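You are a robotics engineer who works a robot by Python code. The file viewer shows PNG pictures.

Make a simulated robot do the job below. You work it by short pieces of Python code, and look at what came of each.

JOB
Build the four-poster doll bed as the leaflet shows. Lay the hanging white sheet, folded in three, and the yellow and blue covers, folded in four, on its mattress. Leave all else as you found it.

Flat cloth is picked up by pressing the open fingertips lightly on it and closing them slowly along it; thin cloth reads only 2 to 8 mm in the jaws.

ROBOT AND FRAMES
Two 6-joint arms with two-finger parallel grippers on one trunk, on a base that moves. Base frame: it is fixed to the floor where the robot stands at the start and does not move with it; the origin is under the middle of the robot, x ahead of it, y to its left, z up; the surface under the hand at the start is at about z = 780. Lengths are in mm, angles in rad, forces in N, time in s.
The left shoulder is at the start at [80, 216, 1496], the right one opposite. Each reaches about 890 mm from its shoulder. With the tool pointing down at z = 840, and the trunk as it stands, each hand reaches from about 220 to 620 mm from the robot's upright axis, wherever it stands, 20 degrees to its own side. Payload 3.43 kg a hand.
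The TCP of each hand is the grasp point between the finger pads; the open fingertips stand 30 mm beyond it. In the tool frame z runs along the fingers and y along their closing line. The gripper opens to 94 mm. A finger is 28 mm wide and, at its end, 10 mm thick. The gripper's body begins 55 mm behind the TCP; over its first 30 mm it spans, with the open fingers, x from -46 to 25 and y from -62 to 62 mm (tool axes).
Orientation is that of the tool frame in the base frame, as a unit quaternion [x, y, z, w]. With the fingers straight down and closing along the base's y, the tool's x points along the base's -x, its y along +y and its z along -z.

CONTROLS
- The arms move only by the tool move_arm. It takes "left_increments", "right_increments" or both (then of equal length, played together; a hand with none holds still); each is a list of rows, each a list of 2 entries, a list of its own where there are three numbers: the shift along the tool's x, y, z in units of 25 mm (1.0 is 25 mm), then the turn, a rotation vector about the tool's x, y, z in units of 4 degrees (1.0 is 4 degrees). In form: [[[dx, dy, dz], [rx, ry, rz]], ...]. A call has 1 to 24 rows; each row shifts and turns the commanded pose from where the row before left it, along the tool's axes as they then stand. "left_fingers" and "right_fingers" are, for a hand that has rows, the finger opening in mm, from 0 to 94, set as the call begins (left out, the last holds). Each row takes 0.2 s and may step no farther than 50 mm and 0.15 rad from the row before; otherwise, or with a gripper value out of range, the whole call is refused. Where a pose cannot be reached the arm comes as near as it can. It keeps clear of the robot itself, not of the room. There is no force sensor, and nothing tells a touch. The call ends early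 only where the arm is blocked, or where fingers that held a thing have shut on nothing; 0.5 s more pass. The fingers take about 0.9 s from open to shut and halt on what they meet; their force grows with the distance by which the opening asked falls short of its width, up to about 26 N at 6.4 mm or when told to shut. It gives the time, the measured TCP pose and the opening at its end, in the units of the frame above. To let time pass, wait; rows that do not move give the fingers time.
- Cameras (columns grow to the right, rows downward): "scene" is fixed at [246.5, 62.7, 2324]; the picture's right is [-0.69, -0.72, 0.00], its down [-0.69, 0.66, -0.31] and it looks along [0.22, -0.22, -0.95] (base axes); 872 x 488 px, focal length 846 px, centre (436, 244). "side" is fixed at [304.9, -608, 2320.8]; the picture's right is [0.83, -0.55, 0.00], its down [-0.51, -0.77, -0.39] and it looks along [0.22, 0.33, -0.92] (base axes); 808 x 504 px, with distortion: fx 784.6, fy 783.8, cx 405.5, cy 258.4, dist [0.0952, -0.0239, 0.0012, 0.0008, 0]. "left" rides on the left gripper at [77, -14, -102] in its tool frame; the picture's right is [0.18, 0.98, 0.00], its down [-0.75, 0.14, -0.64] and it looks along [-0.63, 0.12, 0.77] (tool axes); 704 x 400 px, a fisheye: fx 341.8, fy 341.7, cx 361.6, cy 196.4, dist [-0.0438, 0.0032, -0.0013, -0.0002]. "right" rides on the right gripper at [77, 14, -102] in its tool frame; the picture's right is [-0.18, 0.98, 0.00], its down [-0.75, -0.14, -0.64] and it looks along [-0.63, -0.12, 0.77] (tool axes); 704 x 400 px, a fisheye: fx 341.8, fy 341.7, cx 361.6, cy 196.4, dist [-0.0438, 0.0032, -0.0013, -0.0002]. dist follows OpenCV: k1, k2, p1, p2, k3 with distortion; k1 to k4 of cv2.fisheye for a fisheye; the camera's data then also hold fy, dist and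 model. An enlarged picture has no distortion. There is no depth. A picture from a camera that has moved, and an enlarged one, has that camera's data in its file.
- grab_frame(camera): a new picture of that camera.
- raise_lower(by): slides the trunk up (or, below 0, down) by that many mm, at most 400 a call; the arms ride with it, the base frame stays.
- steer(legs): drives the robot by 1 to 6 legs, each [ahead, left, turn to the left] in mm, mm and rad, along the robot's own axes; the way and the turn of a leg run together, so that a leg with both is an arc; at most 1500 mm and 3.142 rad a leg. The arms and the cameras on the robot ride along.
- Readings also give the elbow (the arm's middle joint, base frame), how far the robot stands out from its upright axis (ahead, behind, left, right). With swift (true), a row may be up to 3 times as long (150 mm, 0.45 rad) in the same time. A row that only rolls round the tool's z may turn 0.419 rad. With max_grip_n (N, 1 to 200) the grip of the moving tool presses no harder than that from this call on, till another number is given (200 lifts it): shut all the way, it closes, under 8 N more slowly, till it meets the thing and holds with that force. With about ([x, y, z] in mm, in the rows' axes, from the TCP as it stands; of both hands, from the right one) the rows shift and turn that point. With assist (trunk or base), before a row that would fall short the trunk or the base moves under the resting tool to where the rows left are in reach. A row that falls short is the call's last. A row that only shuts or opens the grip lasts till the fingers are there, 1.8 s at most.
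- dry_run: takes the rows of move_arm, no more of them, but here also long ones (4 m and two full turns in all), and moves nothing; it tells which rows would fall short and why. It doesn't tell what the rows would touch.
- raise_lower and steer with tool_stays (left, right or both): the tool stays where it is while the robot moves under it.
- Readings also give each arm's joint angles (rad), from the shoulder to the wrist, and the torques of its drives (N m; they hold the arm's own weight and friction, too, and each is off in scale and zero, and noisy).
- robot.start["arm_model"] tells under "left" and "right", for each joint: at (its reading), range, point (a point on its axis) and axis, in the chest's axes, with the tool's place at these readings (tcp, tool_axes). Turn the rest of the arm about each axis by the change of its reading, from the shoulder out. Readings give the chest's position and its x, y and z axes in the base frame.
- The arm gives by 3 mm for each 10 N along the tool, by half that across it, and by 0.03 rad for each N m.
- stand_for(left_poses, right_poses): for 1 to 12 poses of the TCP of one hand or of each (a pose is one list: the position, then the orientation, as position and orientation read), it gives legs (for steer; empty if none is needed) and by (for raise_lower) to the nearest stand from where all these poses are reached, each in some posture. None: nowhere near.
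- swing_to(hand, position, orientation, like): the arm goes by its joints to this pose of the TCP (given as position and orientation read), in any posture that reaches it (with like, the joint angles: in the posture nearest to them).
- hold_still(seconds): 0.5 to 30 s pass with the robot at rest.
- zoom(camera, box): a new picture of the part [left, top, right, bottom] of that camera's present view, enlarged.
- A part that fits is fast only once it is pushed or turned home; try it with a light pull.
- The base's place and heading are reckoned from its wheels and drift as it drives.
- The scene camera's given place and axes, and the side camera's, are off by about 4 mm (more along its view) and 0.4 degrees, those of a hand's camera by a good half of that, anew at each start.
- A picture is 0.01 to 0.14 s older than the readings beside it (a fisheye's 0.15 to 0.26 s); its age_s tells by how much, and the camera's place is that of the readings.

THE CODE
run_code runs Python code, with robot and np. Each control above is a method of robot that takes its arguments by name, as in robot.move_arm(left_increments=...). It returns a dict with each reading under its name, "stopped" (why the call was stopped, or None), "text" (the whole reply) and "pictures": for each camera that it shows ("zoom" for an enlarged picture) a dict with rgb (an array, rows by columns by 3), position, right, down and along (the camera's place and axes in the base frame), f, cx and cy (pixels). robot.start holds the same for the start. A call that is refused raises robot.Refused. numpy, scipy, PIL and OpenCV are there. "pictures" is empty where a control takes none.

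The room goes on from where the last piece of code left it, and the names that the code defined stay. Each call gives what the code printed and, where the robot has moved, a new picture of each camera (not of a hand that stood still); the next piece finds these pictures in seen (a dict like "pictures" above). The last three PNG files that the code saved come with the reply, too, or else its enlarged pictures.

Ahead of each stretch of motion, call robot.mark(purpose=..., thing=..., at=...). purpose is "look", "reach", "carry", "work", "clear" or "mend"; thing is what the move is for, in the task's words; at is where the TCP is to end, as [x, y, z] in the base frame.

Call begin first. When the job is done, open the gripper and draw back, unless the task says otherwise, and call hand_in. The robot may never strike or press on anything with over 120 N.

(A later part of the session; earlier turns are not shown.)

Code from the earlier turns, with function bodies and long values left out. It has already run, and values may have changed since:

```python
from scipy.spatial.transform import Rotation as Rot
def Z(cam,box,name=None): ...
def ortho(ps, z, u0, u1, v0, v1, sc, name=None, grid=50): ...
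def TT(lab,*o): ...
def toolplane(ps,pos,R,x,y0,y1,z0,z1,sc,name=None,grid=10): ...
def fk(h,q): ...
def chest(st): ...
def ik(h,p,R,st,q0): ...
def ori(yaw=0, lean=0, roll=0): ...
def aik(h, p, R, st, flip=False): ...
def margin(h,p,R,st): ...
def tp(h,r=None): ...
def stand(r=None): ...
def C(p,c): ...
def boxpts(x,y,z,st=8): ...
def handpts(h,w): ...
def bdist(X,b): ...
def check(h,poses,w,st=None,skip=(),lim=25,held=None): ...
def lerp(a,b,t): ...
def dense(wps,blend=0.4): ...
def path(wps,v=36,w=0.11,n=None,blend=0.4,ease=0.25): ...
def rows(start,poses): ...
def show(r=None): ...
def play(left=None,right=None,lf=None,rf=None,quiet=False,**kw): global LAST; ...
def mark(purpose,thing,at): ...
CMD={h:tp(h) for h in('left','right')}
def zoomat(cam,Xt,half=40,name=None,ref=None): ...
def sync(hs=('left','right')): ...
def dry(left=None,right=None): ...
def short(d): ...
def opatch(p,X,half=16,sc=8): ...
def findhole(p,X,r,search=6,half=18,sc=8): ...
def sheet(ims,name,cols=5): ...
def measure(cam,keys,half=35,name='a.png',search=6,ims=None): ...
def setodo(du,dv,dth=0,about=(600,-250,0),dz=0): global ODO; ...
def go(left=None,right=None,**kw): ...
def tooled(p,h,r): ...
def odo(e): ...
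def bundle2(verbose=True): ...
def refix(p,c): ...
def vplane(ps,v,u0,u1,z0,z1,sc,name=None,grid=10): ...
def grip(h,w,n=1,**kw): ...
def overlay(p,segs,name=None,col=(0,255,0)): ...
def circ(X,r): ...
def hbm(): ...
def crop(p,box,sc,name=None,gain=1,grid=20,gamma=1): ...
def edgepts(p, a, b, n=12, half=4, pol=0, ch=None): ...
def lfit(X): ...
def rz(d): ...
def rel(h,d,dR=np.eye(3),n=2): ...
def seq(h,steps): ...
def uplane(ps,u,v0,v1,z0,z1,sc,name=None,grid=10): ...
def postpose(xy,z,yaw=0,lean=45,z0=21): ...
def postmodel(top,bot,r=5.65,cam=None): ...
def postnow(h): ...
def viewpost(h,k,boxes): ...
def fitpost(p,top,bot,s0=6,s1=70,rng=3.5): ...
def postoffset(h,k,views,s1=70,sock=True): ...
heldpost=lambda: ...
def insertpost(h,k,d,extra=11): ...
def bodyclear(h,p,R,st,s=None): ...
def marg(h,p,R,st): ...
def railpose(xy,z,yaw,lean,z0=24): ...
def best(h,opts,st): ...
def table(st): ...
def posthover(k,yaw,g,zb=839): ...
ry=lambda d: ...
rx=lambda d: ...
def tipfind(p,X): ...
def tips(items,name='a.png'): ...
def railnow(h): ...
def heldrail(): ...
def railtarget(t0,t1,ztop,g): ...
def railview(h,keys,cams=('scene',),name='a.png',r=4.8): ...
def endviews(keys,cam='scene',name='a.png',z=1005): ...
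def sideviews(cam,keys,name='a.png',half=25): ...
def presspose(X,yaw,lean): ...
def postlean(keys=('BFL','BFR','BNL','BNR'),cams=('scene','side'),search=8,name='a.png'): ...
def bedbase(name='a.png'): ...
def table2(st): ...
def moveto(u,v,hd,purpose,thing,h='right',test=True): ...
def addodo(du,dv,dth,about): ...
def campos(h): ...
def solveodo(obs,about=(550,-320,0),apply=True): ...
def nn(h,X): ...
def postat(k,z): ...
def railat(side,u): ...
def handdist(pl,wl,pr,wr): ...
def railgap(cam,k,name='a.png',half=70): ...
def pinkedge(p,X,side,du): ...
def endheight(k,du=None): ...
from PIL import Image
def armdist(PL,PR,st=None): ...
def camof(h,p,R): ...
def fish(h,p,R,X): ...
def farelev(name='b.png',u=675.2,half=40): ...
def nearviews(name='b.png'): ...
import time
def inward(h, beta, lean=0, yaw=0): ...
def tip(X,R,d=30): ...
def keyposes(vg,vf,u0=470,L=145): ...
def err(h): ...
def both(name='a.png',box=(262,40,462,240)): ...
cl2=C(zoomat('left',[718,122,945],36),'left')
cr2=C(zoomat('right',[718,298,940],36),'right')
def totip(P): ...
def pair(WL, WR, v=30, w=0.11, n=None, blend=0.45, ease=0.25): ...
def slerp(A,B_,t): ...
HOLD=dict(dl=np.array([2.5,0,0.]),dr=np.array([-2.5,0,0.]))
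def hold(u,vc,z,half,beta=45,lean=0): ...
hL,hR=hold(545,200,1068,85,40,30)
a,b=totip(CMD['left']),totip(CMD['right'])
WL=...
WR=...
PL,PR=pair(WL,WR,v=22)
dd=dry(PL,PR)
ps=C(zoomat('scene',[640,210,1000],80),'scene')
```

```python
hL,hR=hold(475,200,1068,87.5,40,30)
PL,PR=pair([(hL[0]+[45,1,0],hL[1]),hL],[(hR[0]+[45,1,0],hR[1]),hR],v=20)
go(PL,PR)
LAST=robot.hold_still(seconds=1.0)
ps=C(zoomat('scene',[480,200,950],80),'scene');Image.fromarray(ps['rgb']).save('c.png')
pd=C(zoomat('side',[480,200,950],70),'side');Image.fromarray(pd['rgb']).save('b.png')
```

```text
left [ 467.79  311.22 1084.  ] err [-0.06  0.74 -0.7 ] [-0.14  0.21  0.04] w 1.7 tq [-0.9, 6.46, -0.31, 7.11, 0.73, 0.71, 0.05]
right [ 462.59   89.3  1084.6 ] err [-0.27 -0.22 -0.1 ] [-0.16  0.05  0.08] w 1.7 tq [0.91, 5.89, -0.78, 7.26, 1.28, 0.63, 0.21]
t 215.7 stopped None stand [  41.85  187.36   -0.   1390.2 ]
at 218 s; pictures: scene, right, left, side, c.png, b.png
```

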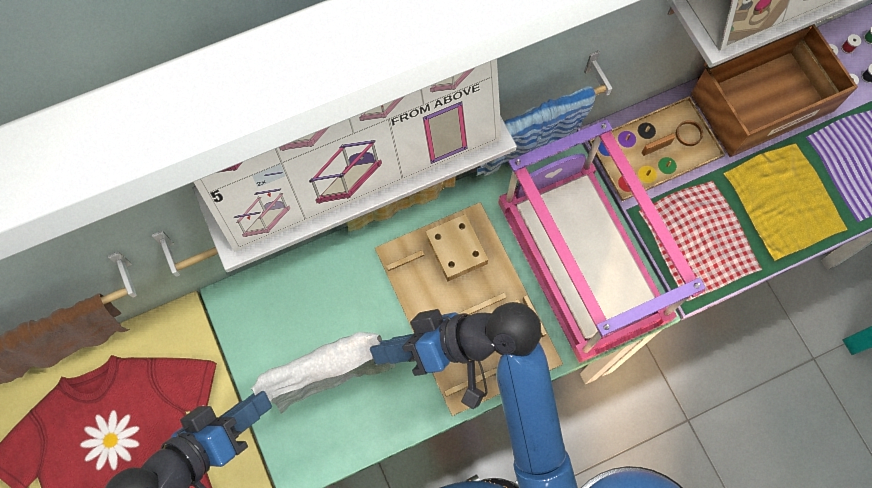

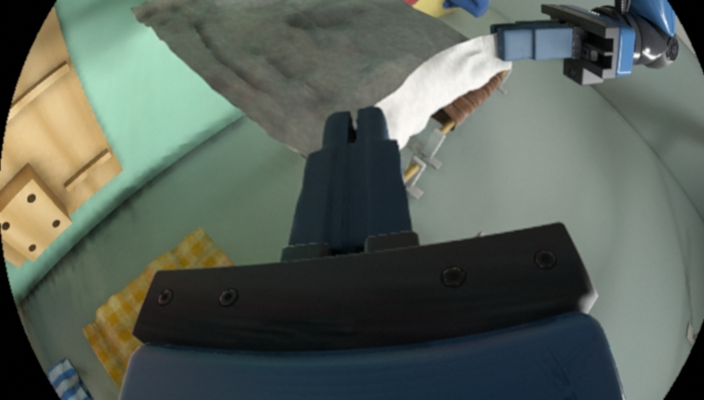

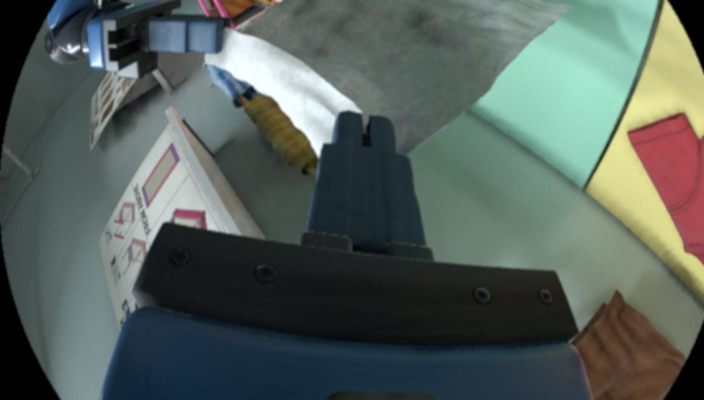

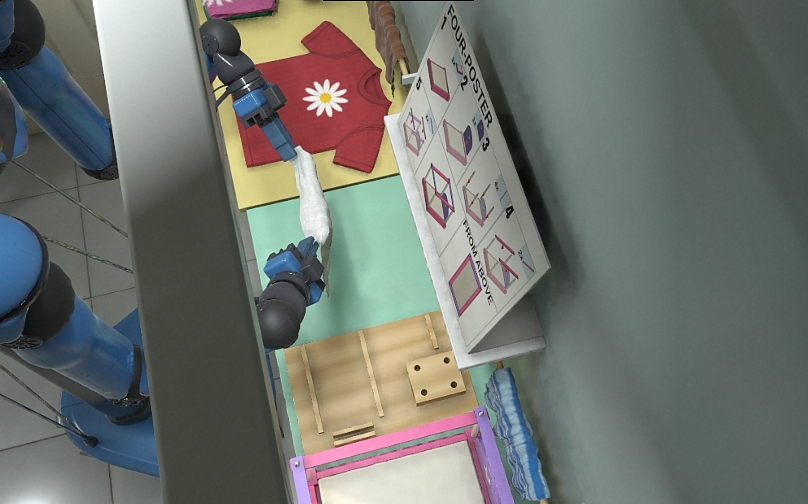

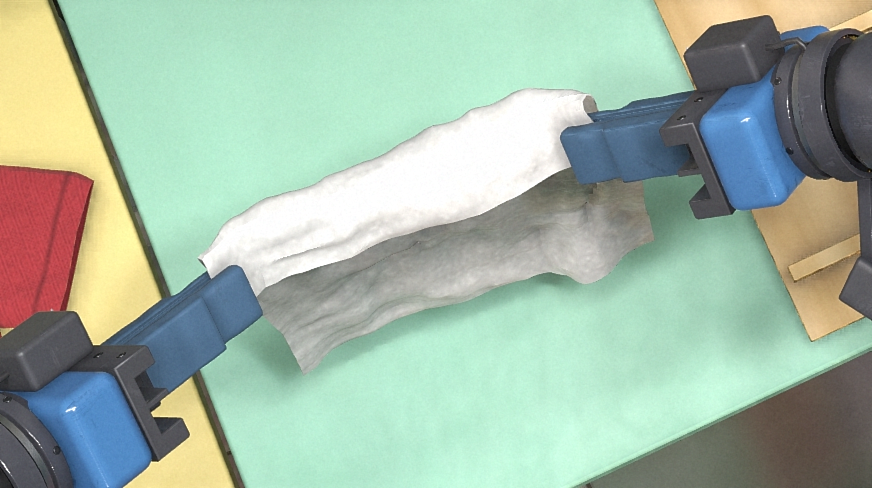

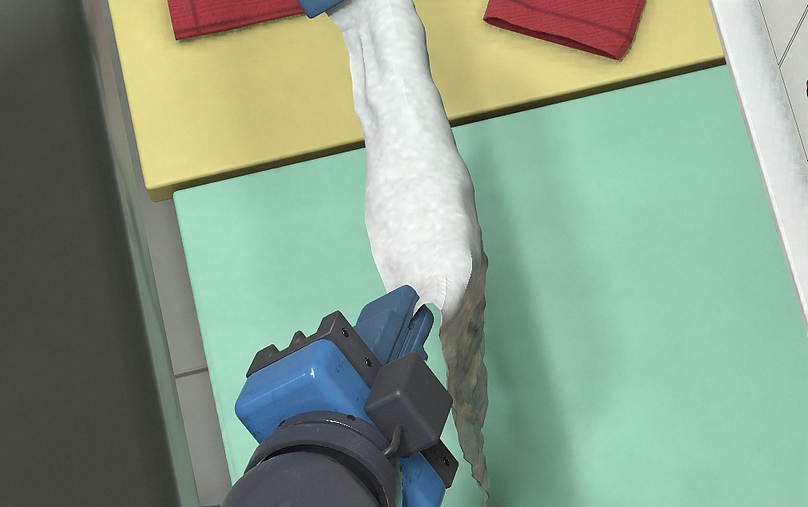

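```python
l=C(robot.grab_frame(camera='left')['pictures']['left'],'left');r=C(robot.grab_frame(camera='right')['pictures']['right'],'right')
cl=C(Z('left',(520,0,600,80)),'left');cr=C(Z('right',(100,0,180,80)),'right')
Image.fromarray(np.hstack([cl['rgb'],cr['rgb']])).save('a.png')
TT('BL',(l,(570,8)),(ps,(304,373)));TT('BR',(r,(133,10)),(ps,(652,241)))
print(totip(tp('left'))[0],totip(tp('right'))[0])
```

```text
BL [465.65 300.55 887.74] [ -4.4 -12.  -14.2  -8.5]
BR [451.11  84.51 902.8 ] [  9.9 -17.3   8.7 -21.2]
[ 477.71  288.21 1067.32] [ 472.2   112.26 1067.56]
at 219 s; pictures: a.png
```

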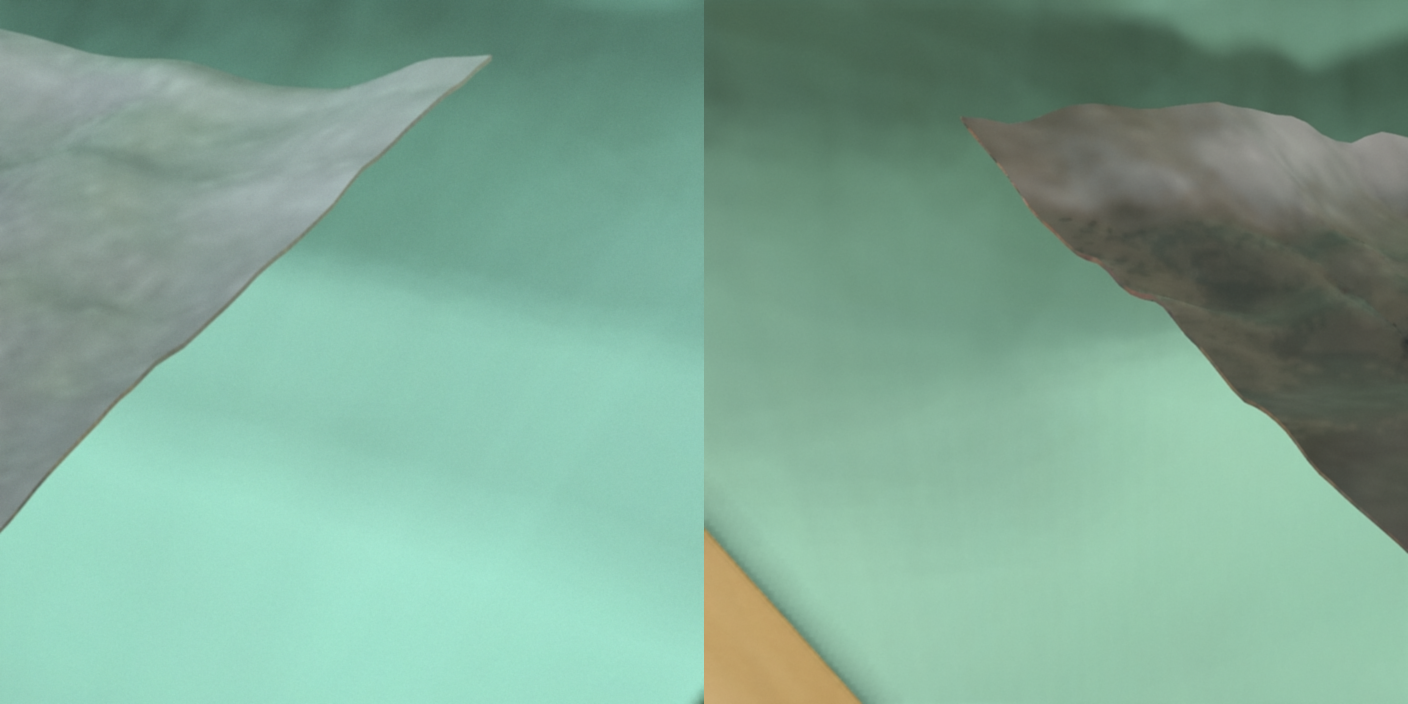

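```python
ps=C(zoomat('scene',[480,200,950],80),'scene');Image.fromarray(ps['rgb']).save('c.png')
cl=C(Z('left',(520,0,600,80)),'left');cr=C(Z('right',(100,0,180,80)),'right')
Image.fromarray(np.hstack([cl['rgb'],cr['rgb']])).save('a.png')
pd=C(zoomat('side',[480,150,900],70),'side');Image.fromarray(pd['rgb']).save('b.png')
```

```text
at 219 s; pictures: c.png, a.png, b.png
```

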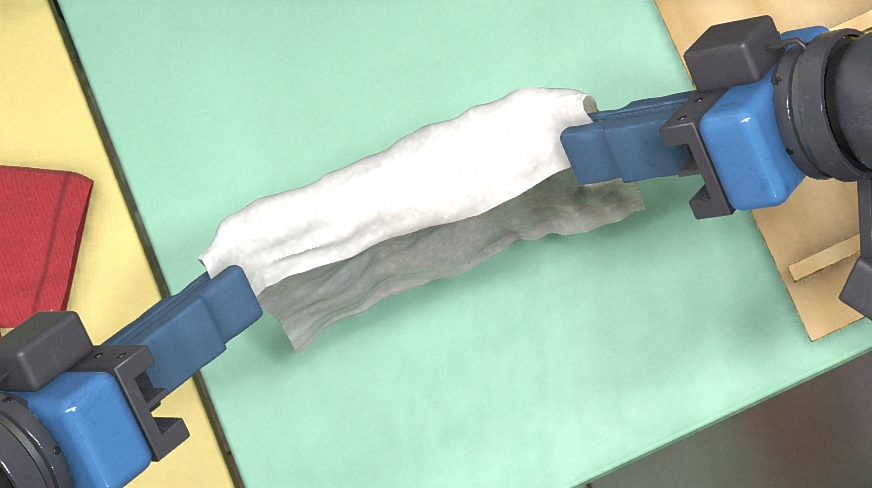

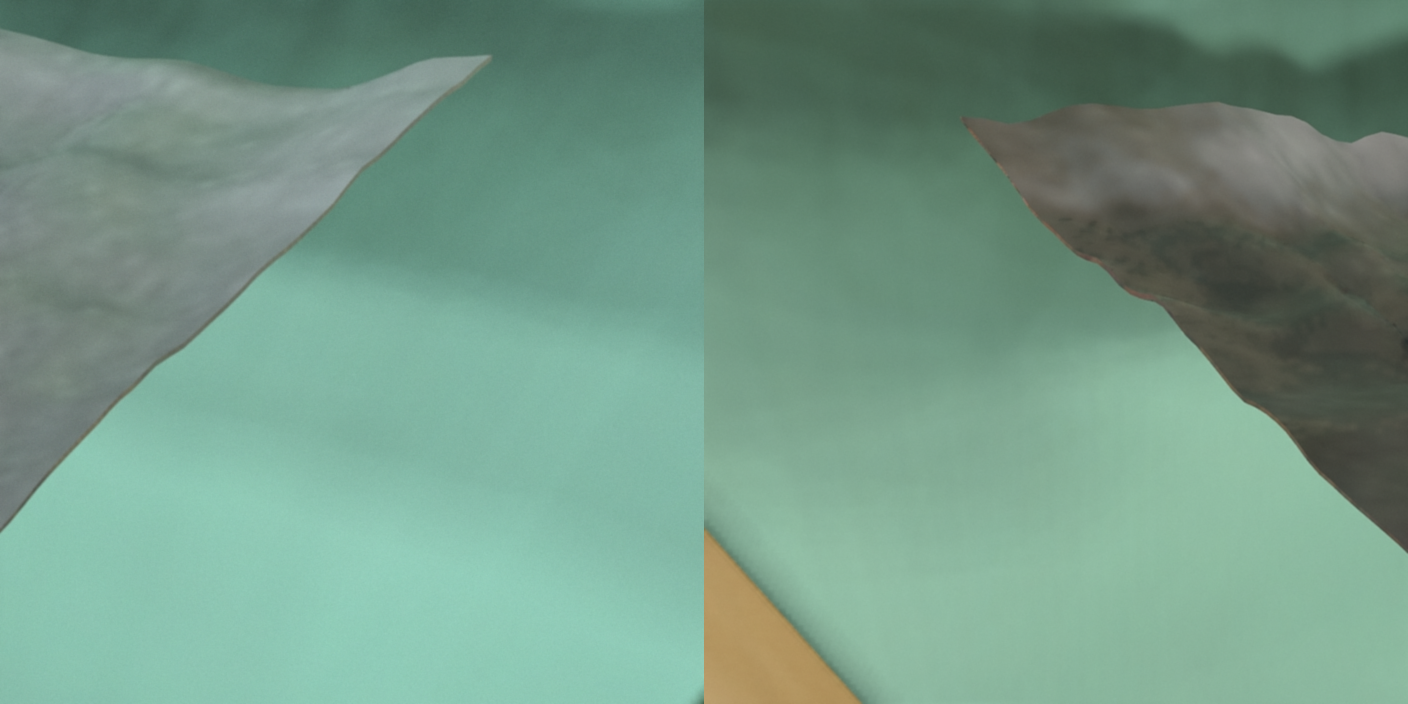

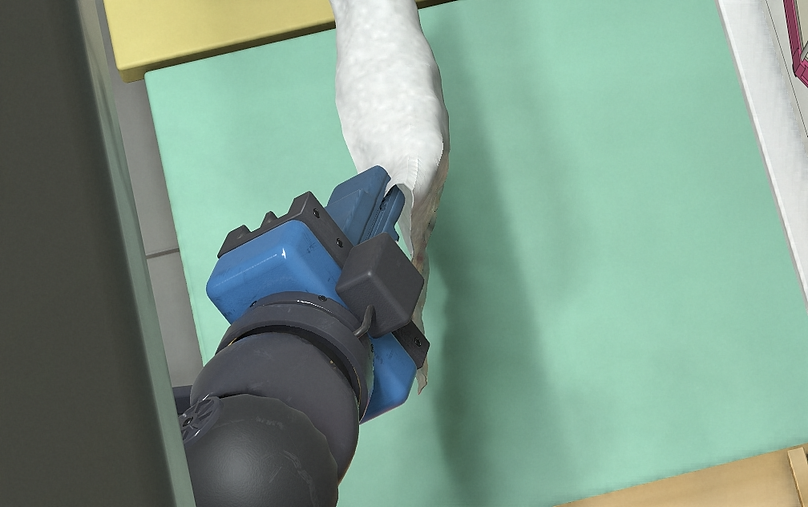

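```python
TT('BL',(cl,(491,56)),(ps,(298,352)));TT('BR',(cr,(259,117)),(ps,(644,209)),(pd,(419,393)));
```

```text
BL [475.39 297.29 855.14] [-0.1  4.7  0.8  0.6]
BR [469.79  88.13 852.59] [ 5.  -5.8  0.5 -1.5  0.   0.7]
at 219 s; pictures: none, as the robot has not moved
```

```python
def holds(pts,vc=203,half=87.5):
    W=[hold(u,vc,z,half,b,l) for u,z,b,l in pts];return [w[0] for w in W],[w[1] for w in W]
PL,PR=pair(*holds([(555,1003,42,22)]),v=12)
PL2,PR2=PL,PR
mark('work','white sheet',tip(*hold(480,203,925,87.5,45,15)[0])[0])
WL,WR=holds([(560,1004,42,22),(556,990,42,21),(482,922,45,15)])
PL,PR=pair(WL,WR,v=11,blend=0.3)
check('left',PL,2);check('right',PR,2)
go(PL,PR)
def top(name='c.png',X=(520,195,800),half=85,z=781,ext=(380,680,60,340),sc=3):
    ps=C(zoomat('scene',X,half),'scene');pd=C(zoomat('side',X,half*0.9),'side')
    sheet([ortho([ps],z,*ext,sc,None,20),ortho([pd],z,*ext,sc,None,20)],name,2);return ps,pd
time.sleep(1)
ps,pd=top()
```

```text
left rows 26 joint margin 0.14 {}
right rows 26 joint margin 0.20 {}
left [478.78 312.23 941.6 ] err [-0.23  0.52 -0.89] [-0.07 -0.25 -0.25] w 1.7 tq [-1.16, 6.54, -0.33, 7.91, 0.71, 0.4, 0.04]
right [474.08  93.99 942.  ] err [ 0.07 -0.3  -0.49] [ 0.11 -0.03  0.37] w 1.7 tq [1.49, 6.72, -0.66, 8.81, 1.4, 0.11, 0.19]
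t 224.7 stopped None stand [  41.69  187.52   -0.   1390.2 ]
at 225 s; pictures: scene, right, left, side, c.png
```

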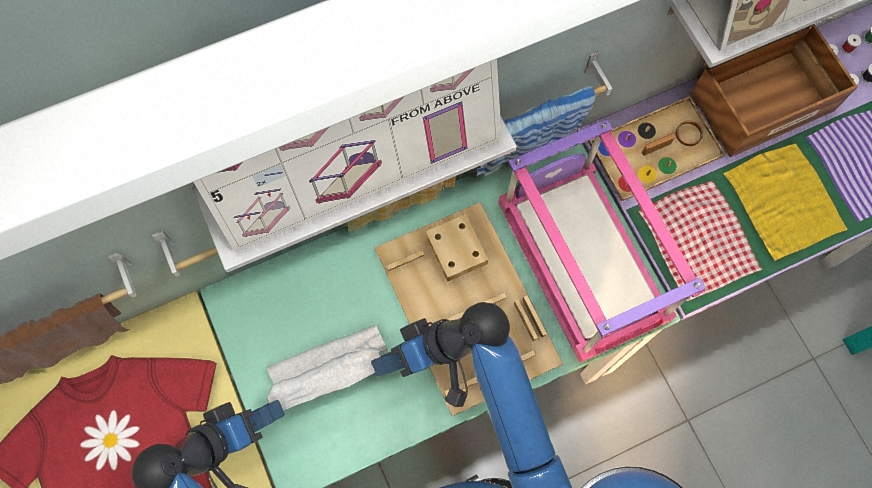

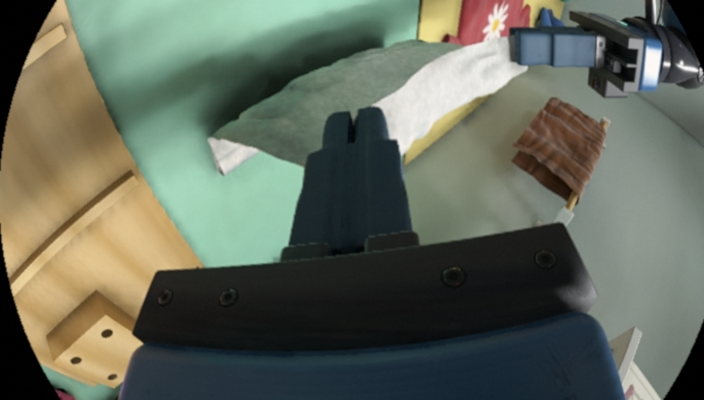

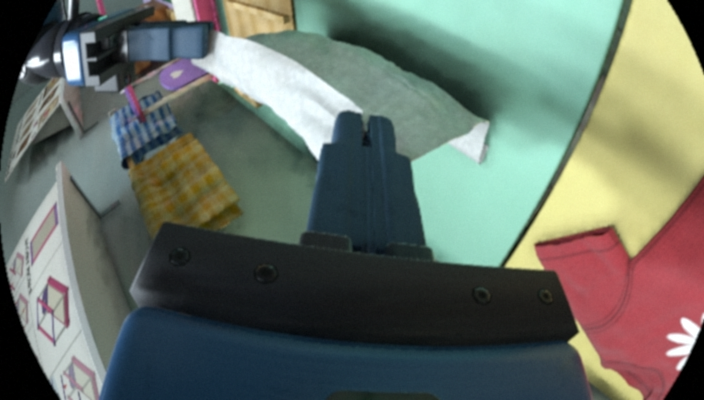

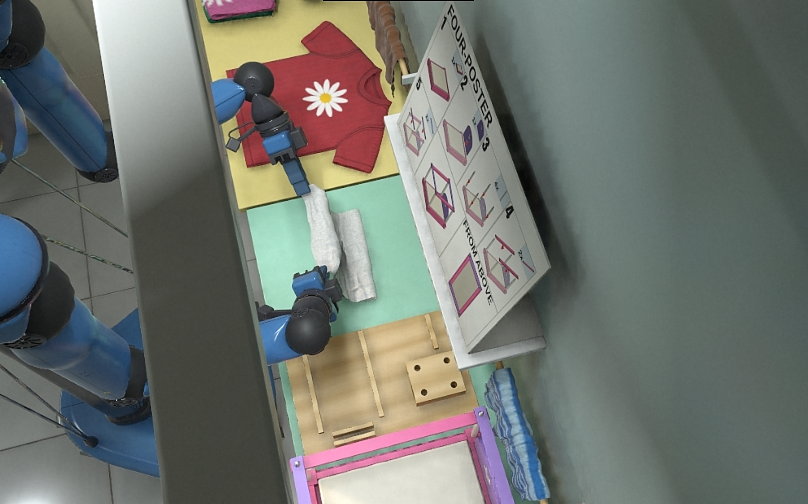

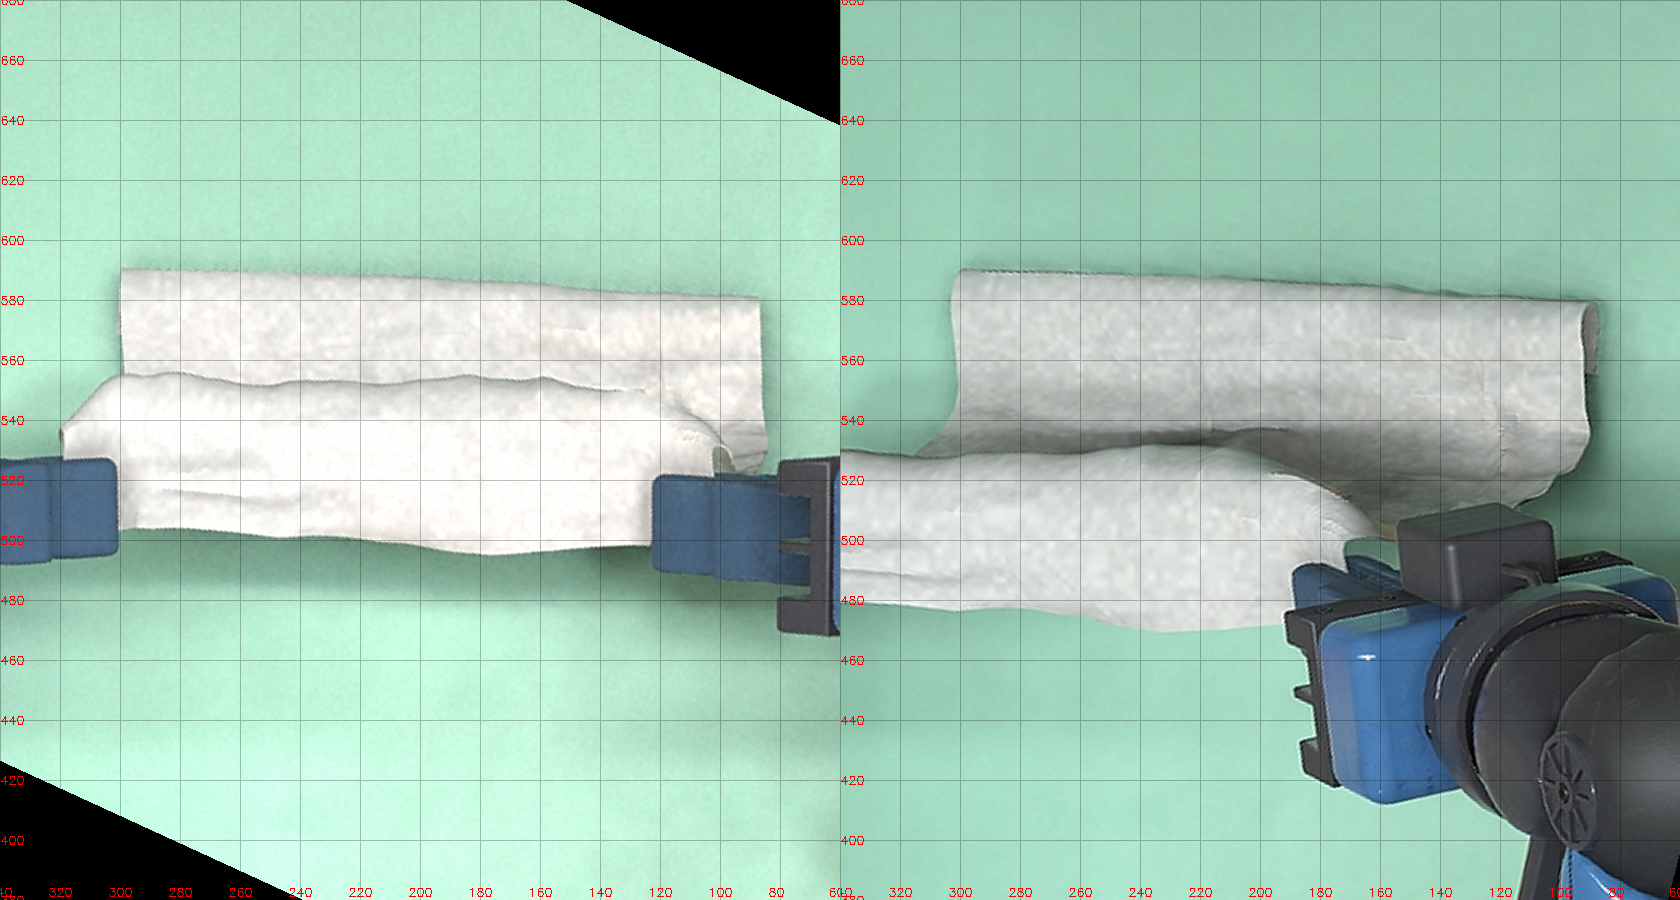

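```python
PL,PR=pair(*holds([(455,945,47,22),(428,948,50,28)],half=88.5),v=10)
check('left',PL,2);check('right',PR,2)
go(PL,PR)
time.sleep(1)
ps,pd=top()
```

```text
left rows 8 joint margin 0.27 {}
right rows 8 joint margin 0.31 {}
left [419.37 311.14 967.9 ] err [-0.34  0.36 -0.39] [ 0.05 -0.07  0.06] w 1.7 tq [-0.33, 2.26, -0.3, 8.5, 0.72, 0.48, 0.03]
right [414.27  94.66 967.5 ] err [-0.45 -0.56 -0.79] [0.22 0.14 0.1 ] w 1.7 tq [0.82, 2.22, -0.68, 8.5, 1.24, 0.32, 0.24]
t 226.7 stopped None stand [  41.41  187.42   -0.   1390.2 ]
at 227 s; pictures: scene, right, left, side, c.png
```

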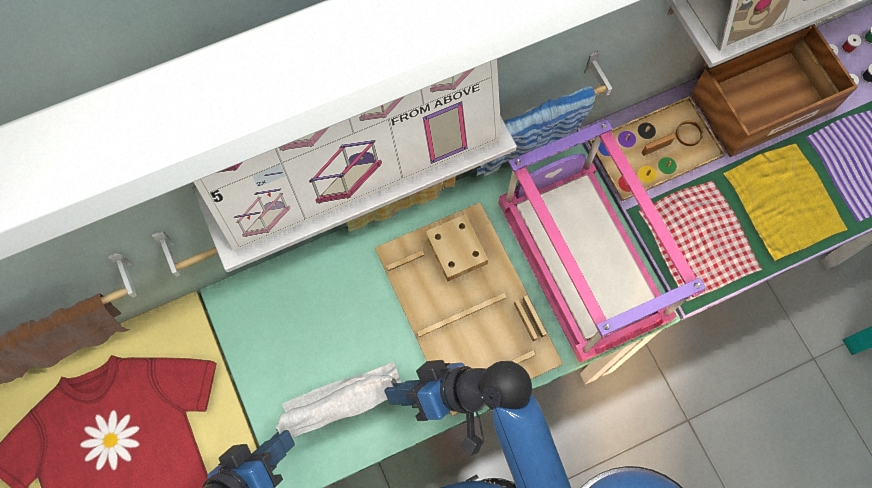

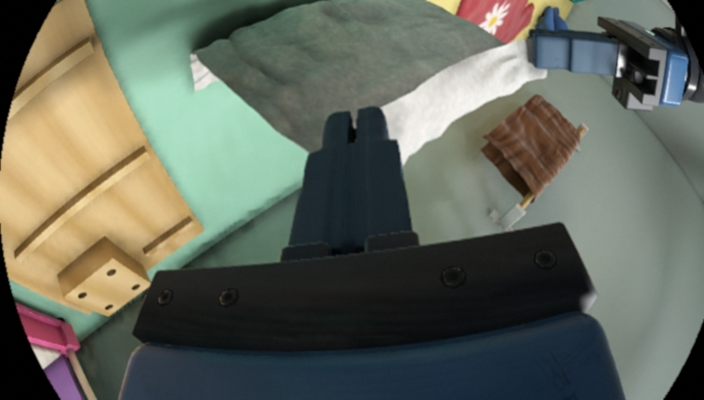

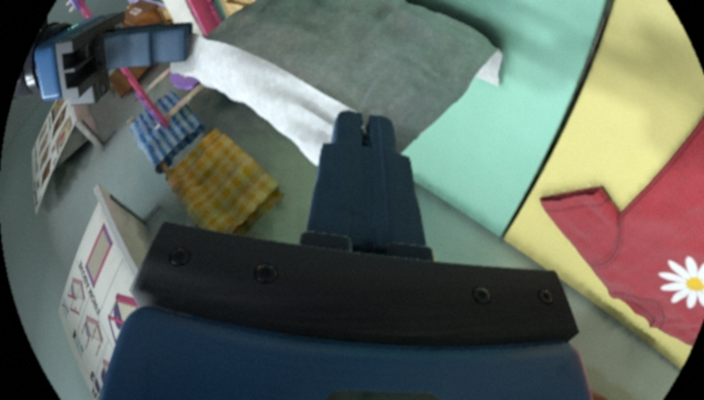

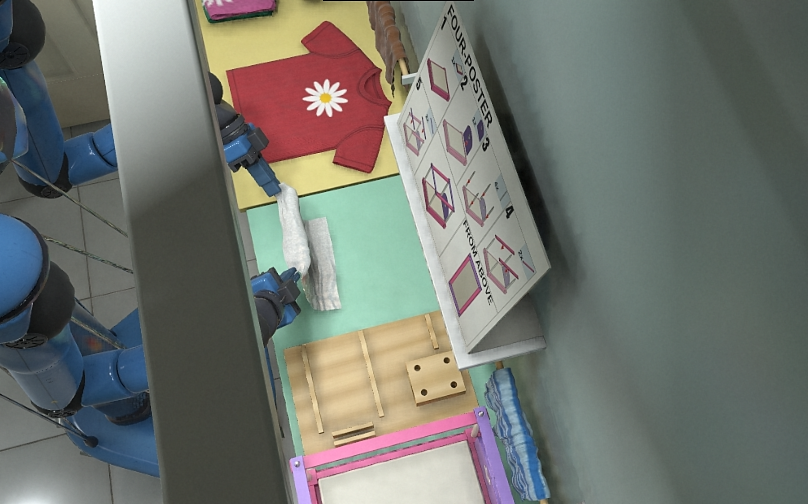

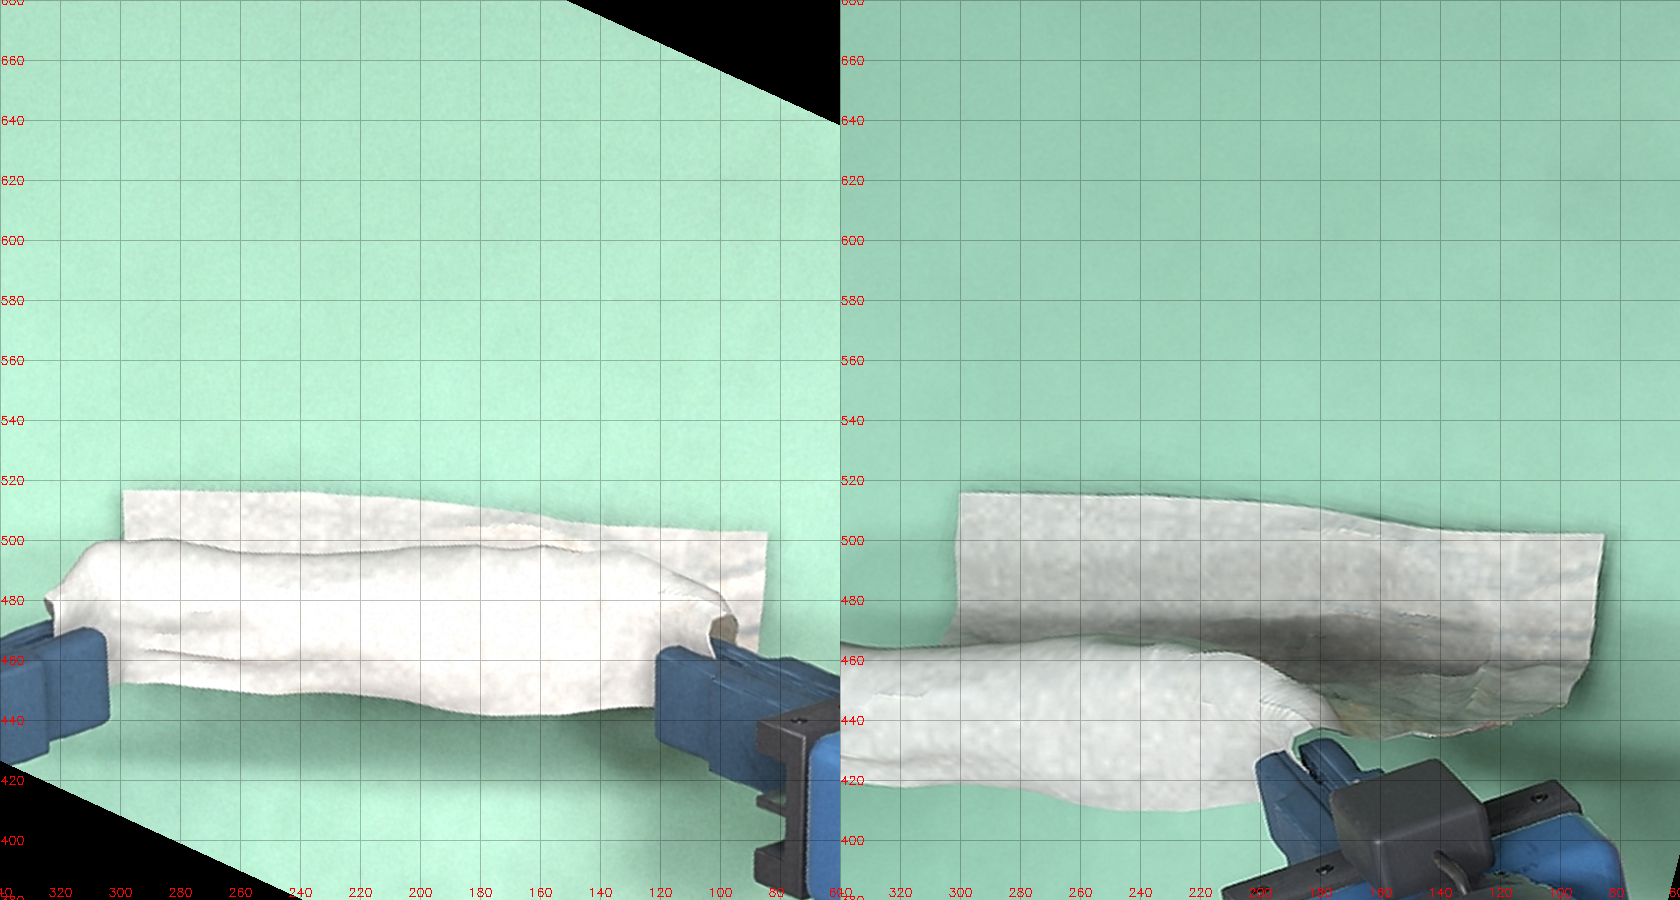

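```python
HOLD=dict(dl=np.array([3.5,0,0.]),dr=np.array([-3.5,0,0.]))
def holds2(pts,u0=428,v0=203,k=-0.055,half=88.5):
    W=[hold(u,v0+k*(u-u0),z,half,b,l) for u,z,b,l in pts];return [w[0] for w in W],[w[1] for w in W]
PL,PR=pair(*holds2([(416,926,50,26),(478,868,47,16)]),v=9,blend=0.25)
check('left',PL,2);check('right',PR,2)
go(PL,PR)
time.sleep(0.8)
ps,pd=top(ext=(340,600,50,330))
```

```text
left rows 16 joint margin 0.33 {}
right rows 16 joint margin 0.31 {}
left [475.51 309.49 887.9 ] err [ 0.06  0.28 -1.19] [ 0.08  0.05 -0.06] w 1.7 tq [-0.45, 5.42, -0.22, 8.72, 0.68, 0.44, 0.04]
right [468.85  91.4  888.1 ] err [ 0.39  0.11 -0.99] [ 0.1  -0.04  0.11] w 1.7 tq [1.3, 6.46, -0.68, 8.77, 1.25, 0.04, 0.24]
t 230.5 stopped None stand [  42.14  187.46   -0.   1390.2 ]
at 231 s; pictures: scene, right, left, side, c.png
```

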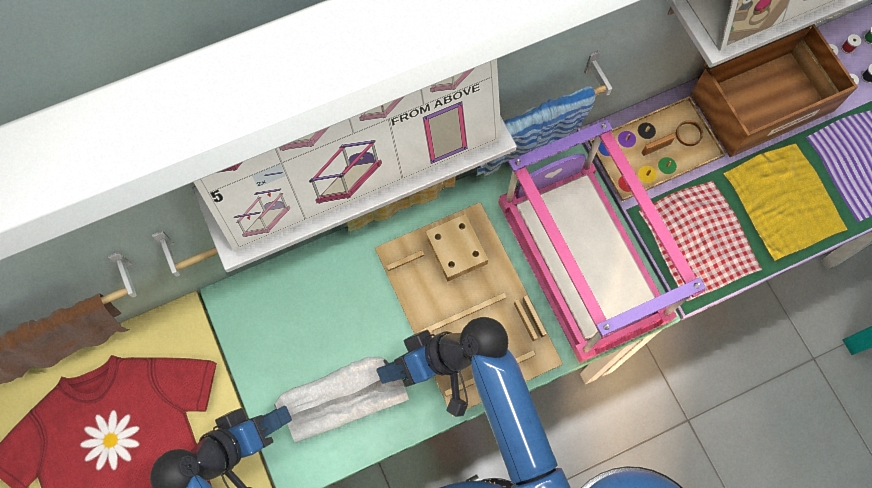

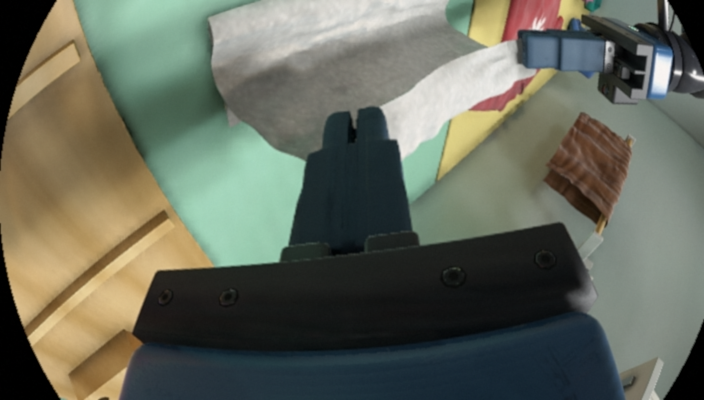

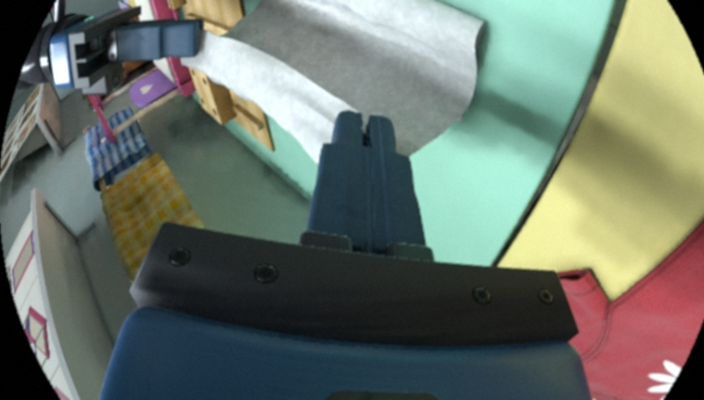

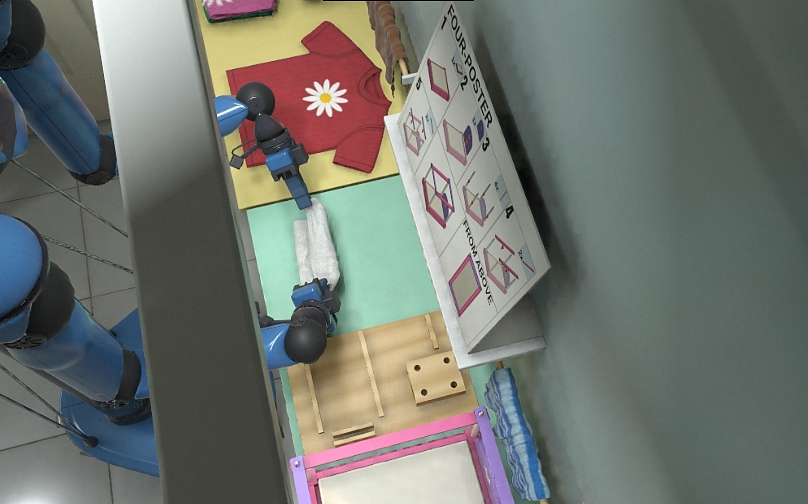

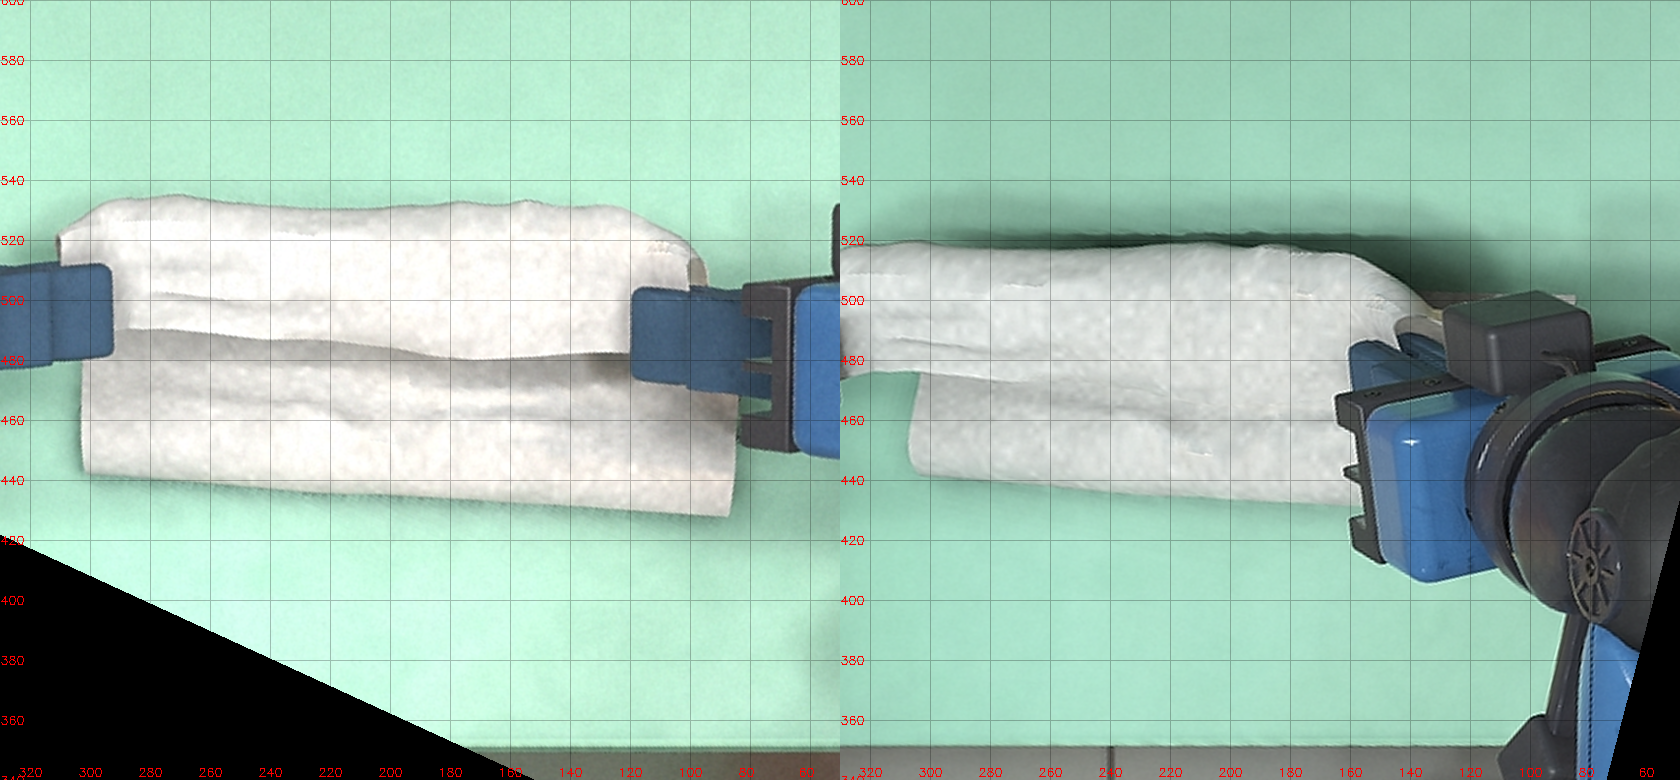

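```python
def ori2(yaw,tu=0,tv=0):
    # upright hand turned by yaw, then tipped: tu>0 fingers toward the wall, tv>0 fingers toward the left
    return rx(tv)@ry(-tu)@ori(yaw,0)
res=[]
for us in(0,45):
 for vs in(-200,-120,-40,40,120):
  for hd in(-15,-30,-45,-60):
   for zc in(1390,1450,1500):
    st=(us,vs,np.radians(hd),zc);m=[];ad=[]
    for z in(1050,880):
        pl=tip([620,-320,z],ori2(-90,3,-6 if z>1000 else -4));pr=tip([452,-320,z],ori2(-90,3,-6 if z>1000 else -4))
        m+=[marg('left',*pl,st),marg('right',*pr,st)]
        if min(m)>0.05: ad+=armdist([pl],[pr],st)
    if min(m)>0.05: res.append((round(min(m),2),min(ad),us,vs,hd,zc,np.round(m,2).tolist()))
for r_ in sorted([r_ for r_ in res if r_[1]>15],reverse=True)[:14]: print(r_)
```

```text
at 231 s; pictures: none, as the robot has not moved
```

```python
print(sorted(res,reverse=True)[:8])
import itertools
res=[]
for us,vs,hd,zc in itertools.product((0,45),(-320,-200,-80,40),(0,-20,-40,-60),(1450,1505)):
    st=(us,vs,np.radians(hd),zc)
    for yl,yr in((-90,-90),(-90,90),(90,90),(90,-90)):
      for tl,tr_ in((-8,-8),(-8,8),(0,0),(-12,12)):
        m=[]
        for z in(1045,880):
            pl=tip([622,-320,z],ori2(yl,4,tl));pr=tip([452,-320,z],ori2(yr,2,tr_))
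            m+=[marg('left',*pl,st),marg('right',*pr,st)]
        if min(m)>0.03: res.append([round(min(m),2),us,vs,hd,zc,yl,yr,tl,tr_,np.round(m,2).tolist()])
print(len(res))
out=[]
for r_ in sorted(res,reverse=True)[:150]:
    _,us,vs,hd,zc,yl,yr,tl,tr_,m=r_;st=(us,vs,np.radians(hd),zc)
    ad=[armdist([tip([622,-320,z],ori2(yl,4,tl))],[tip([452,-320,z],ori2(yr,2,tr_))],st)[0] for z in(1045,880)]
    if min(ad)>8: out.append(r_+[ad])
for o in out[:20]: print(o)
```

```text
[(np.float64(0.16), 3, 0, -40, -45, 1500, [0.2, 0.16, 0.21, 0.2]), (np.float64(0.1), -22, 0, -120, -45, 1500, [0.1, 0.15, 0.56, 0.19]), (np.float64(0.08), 1, 45, -40, -45, 1500, [0.14, 0.08, 0.46, 0.22]), (np.float64(0.06), -16, 45, -40, -60, 1500, [0.06, 0.12, 0.56, 0.09]), (np.float64(0.05), -23, 45, -120, -45, 1500, [0.05, 0.06, 0.55, 0.08])]
96
[np.float64(0.14), 0, -200, -40, 1505, 90, 90, -12, 12, [0.14, 0.17, 0.64, 0.2], [47, 65]]
[np.float64(0.14), 0, -200, -40, 1505, -90, 90, -12, 12, [0.14, 0.17, 0.64, 0.2], [47, 65]]
[np.float64(0.14), 0, -320, -20, 1505, 90, 90, -12, 12, [0.16, 0.15, 0.59, 0.14], [29, 47]]
[np.float64(0.14), 0, -320, -20, 1505, -90, 90, -12, 12, [0.16, 0.15, 0.59, 0.14], [29, 47]]
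[np.float64(0.13), 0, -80, -40, 1505, 90, 90, 0, 0, [0.18, 0.13, 0.17, 0.31], [16, 22]]
[np.float64(0.13), 0, -80, -40, 1505, 90, 90, -8, 8, [0.23, 0.13, 0.33, 0.28], [58, 62]]
[np.float64(0.13), 0, -80, -40, 1505, 90, 90, -8, -8, [0.23, 0.13, 0.33, 0.26], [11, 14]]
[np.float64(0.13), 0, -80, -40, 1505, 90, 90, -12, 12, [0.27, 0.13, 0.39, 0.25], [70, 70]]
[np.float64(0.13), 0, -80, -40, 1505, 90, -90, -8, 8, [0.23, 0.13, 0.33, 0.28], [9, 62]]
[np.float64(0.13), 0, -80, -40, 1505, 90, -90, -12, 12, [0.27, 0.13, 0.39, 0.25], [23, 63]]
[np.float64(0.13), 0, -80, -40, 1505, -90, 90, 0, 0, [0.18, 0.13, 0.17, 0.31], [16, 22]]
[np.float64(0.13), 0, -80, -40, 1505, -90, 90, -8, 8, [0.23, 0.13, 0.33, 0.28], [58, 62]]
[np.float64(0.13), 0, -80, -40, 1505, -90, 90, -8, -8, [0.23, 0.13, 0.33, 0.26], [11, 14]]
[np.float64(0.13), 0, -80, -40, 1505, -90, 90, -12, 12, [0.27, 0.13, 0.39, 0.25], [70, 70]]
[np.float64(0.13), 0, -80, -40, 1505, -90, -90, -8, 8, [0.23, 0.13, 0.33, 0.28], [9, 62]]
[np.float64(0.13), 0, -80, -40, 1505, -90, -90, -12, 12, [0.27, 0.13, 0.39, 0.25], [23, 63]]
[np.float64(0.12), 0, -200, -40, 1505, 90, 90, -8, 8, [0.12, 0.15, 0.62, 0.17], [28, 39]]
[np.float64(0.12), 0, -200, -40, 1505, -90, 90, -8, 8, [0.12, 0.15, 0.62, 0.17], [28, 39]]
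[np.float64(0.12), 0, -320, -20, 1505, 90, 90, -8, 8, [0.14, 0.12, 0.58, 0.13], [12, 21]]
[np.float64(0.12), 0, -320, -20, 1505, -90, 90, -8, 8, [0.14, 0.12, 0.58, 0.13], [12, 21]]
at 231 s; pictures: none, as the robot has not moved
```

```python
mark('mend','white sheet',CMD['left'][0])
PL,PR=pair(*holds2([(418,919,50,26),(404,914,50,27),(474,860,47,16)]),v=13,blend=0.2)
check('left',PL,2);check('right',PR,2)
go(PL,PR)
time.sleep(0.8)
ps,pd=top(ext=(340,600,50,330))
```

```text
left rows 18 joint margin 0.38 {}
right rows 18 joint margin 0.36 {}
left [471.62 309.7  879.7 ] err [ 0.16  0.27 -1.39] [ 0.06  0.26 -0.15] w 1.7 tq [-1.04, 6.01, -0.06, 8.35, 0.77, 0.36, 0.03]
right [464.33  90.98 880.2 ] err [-0.12 -0.53 -0.89] [-0.2   0.13  0.16] w 1.7 tq [0.33, 6.61, -0.66, 8.35, 1.23, 0.17, 0.23]
t 234.9 stopped None stand [  41.79  187.55   -0.   1390.2 ]
at 235 s; pictures: scene, right, left, side, c.png
```

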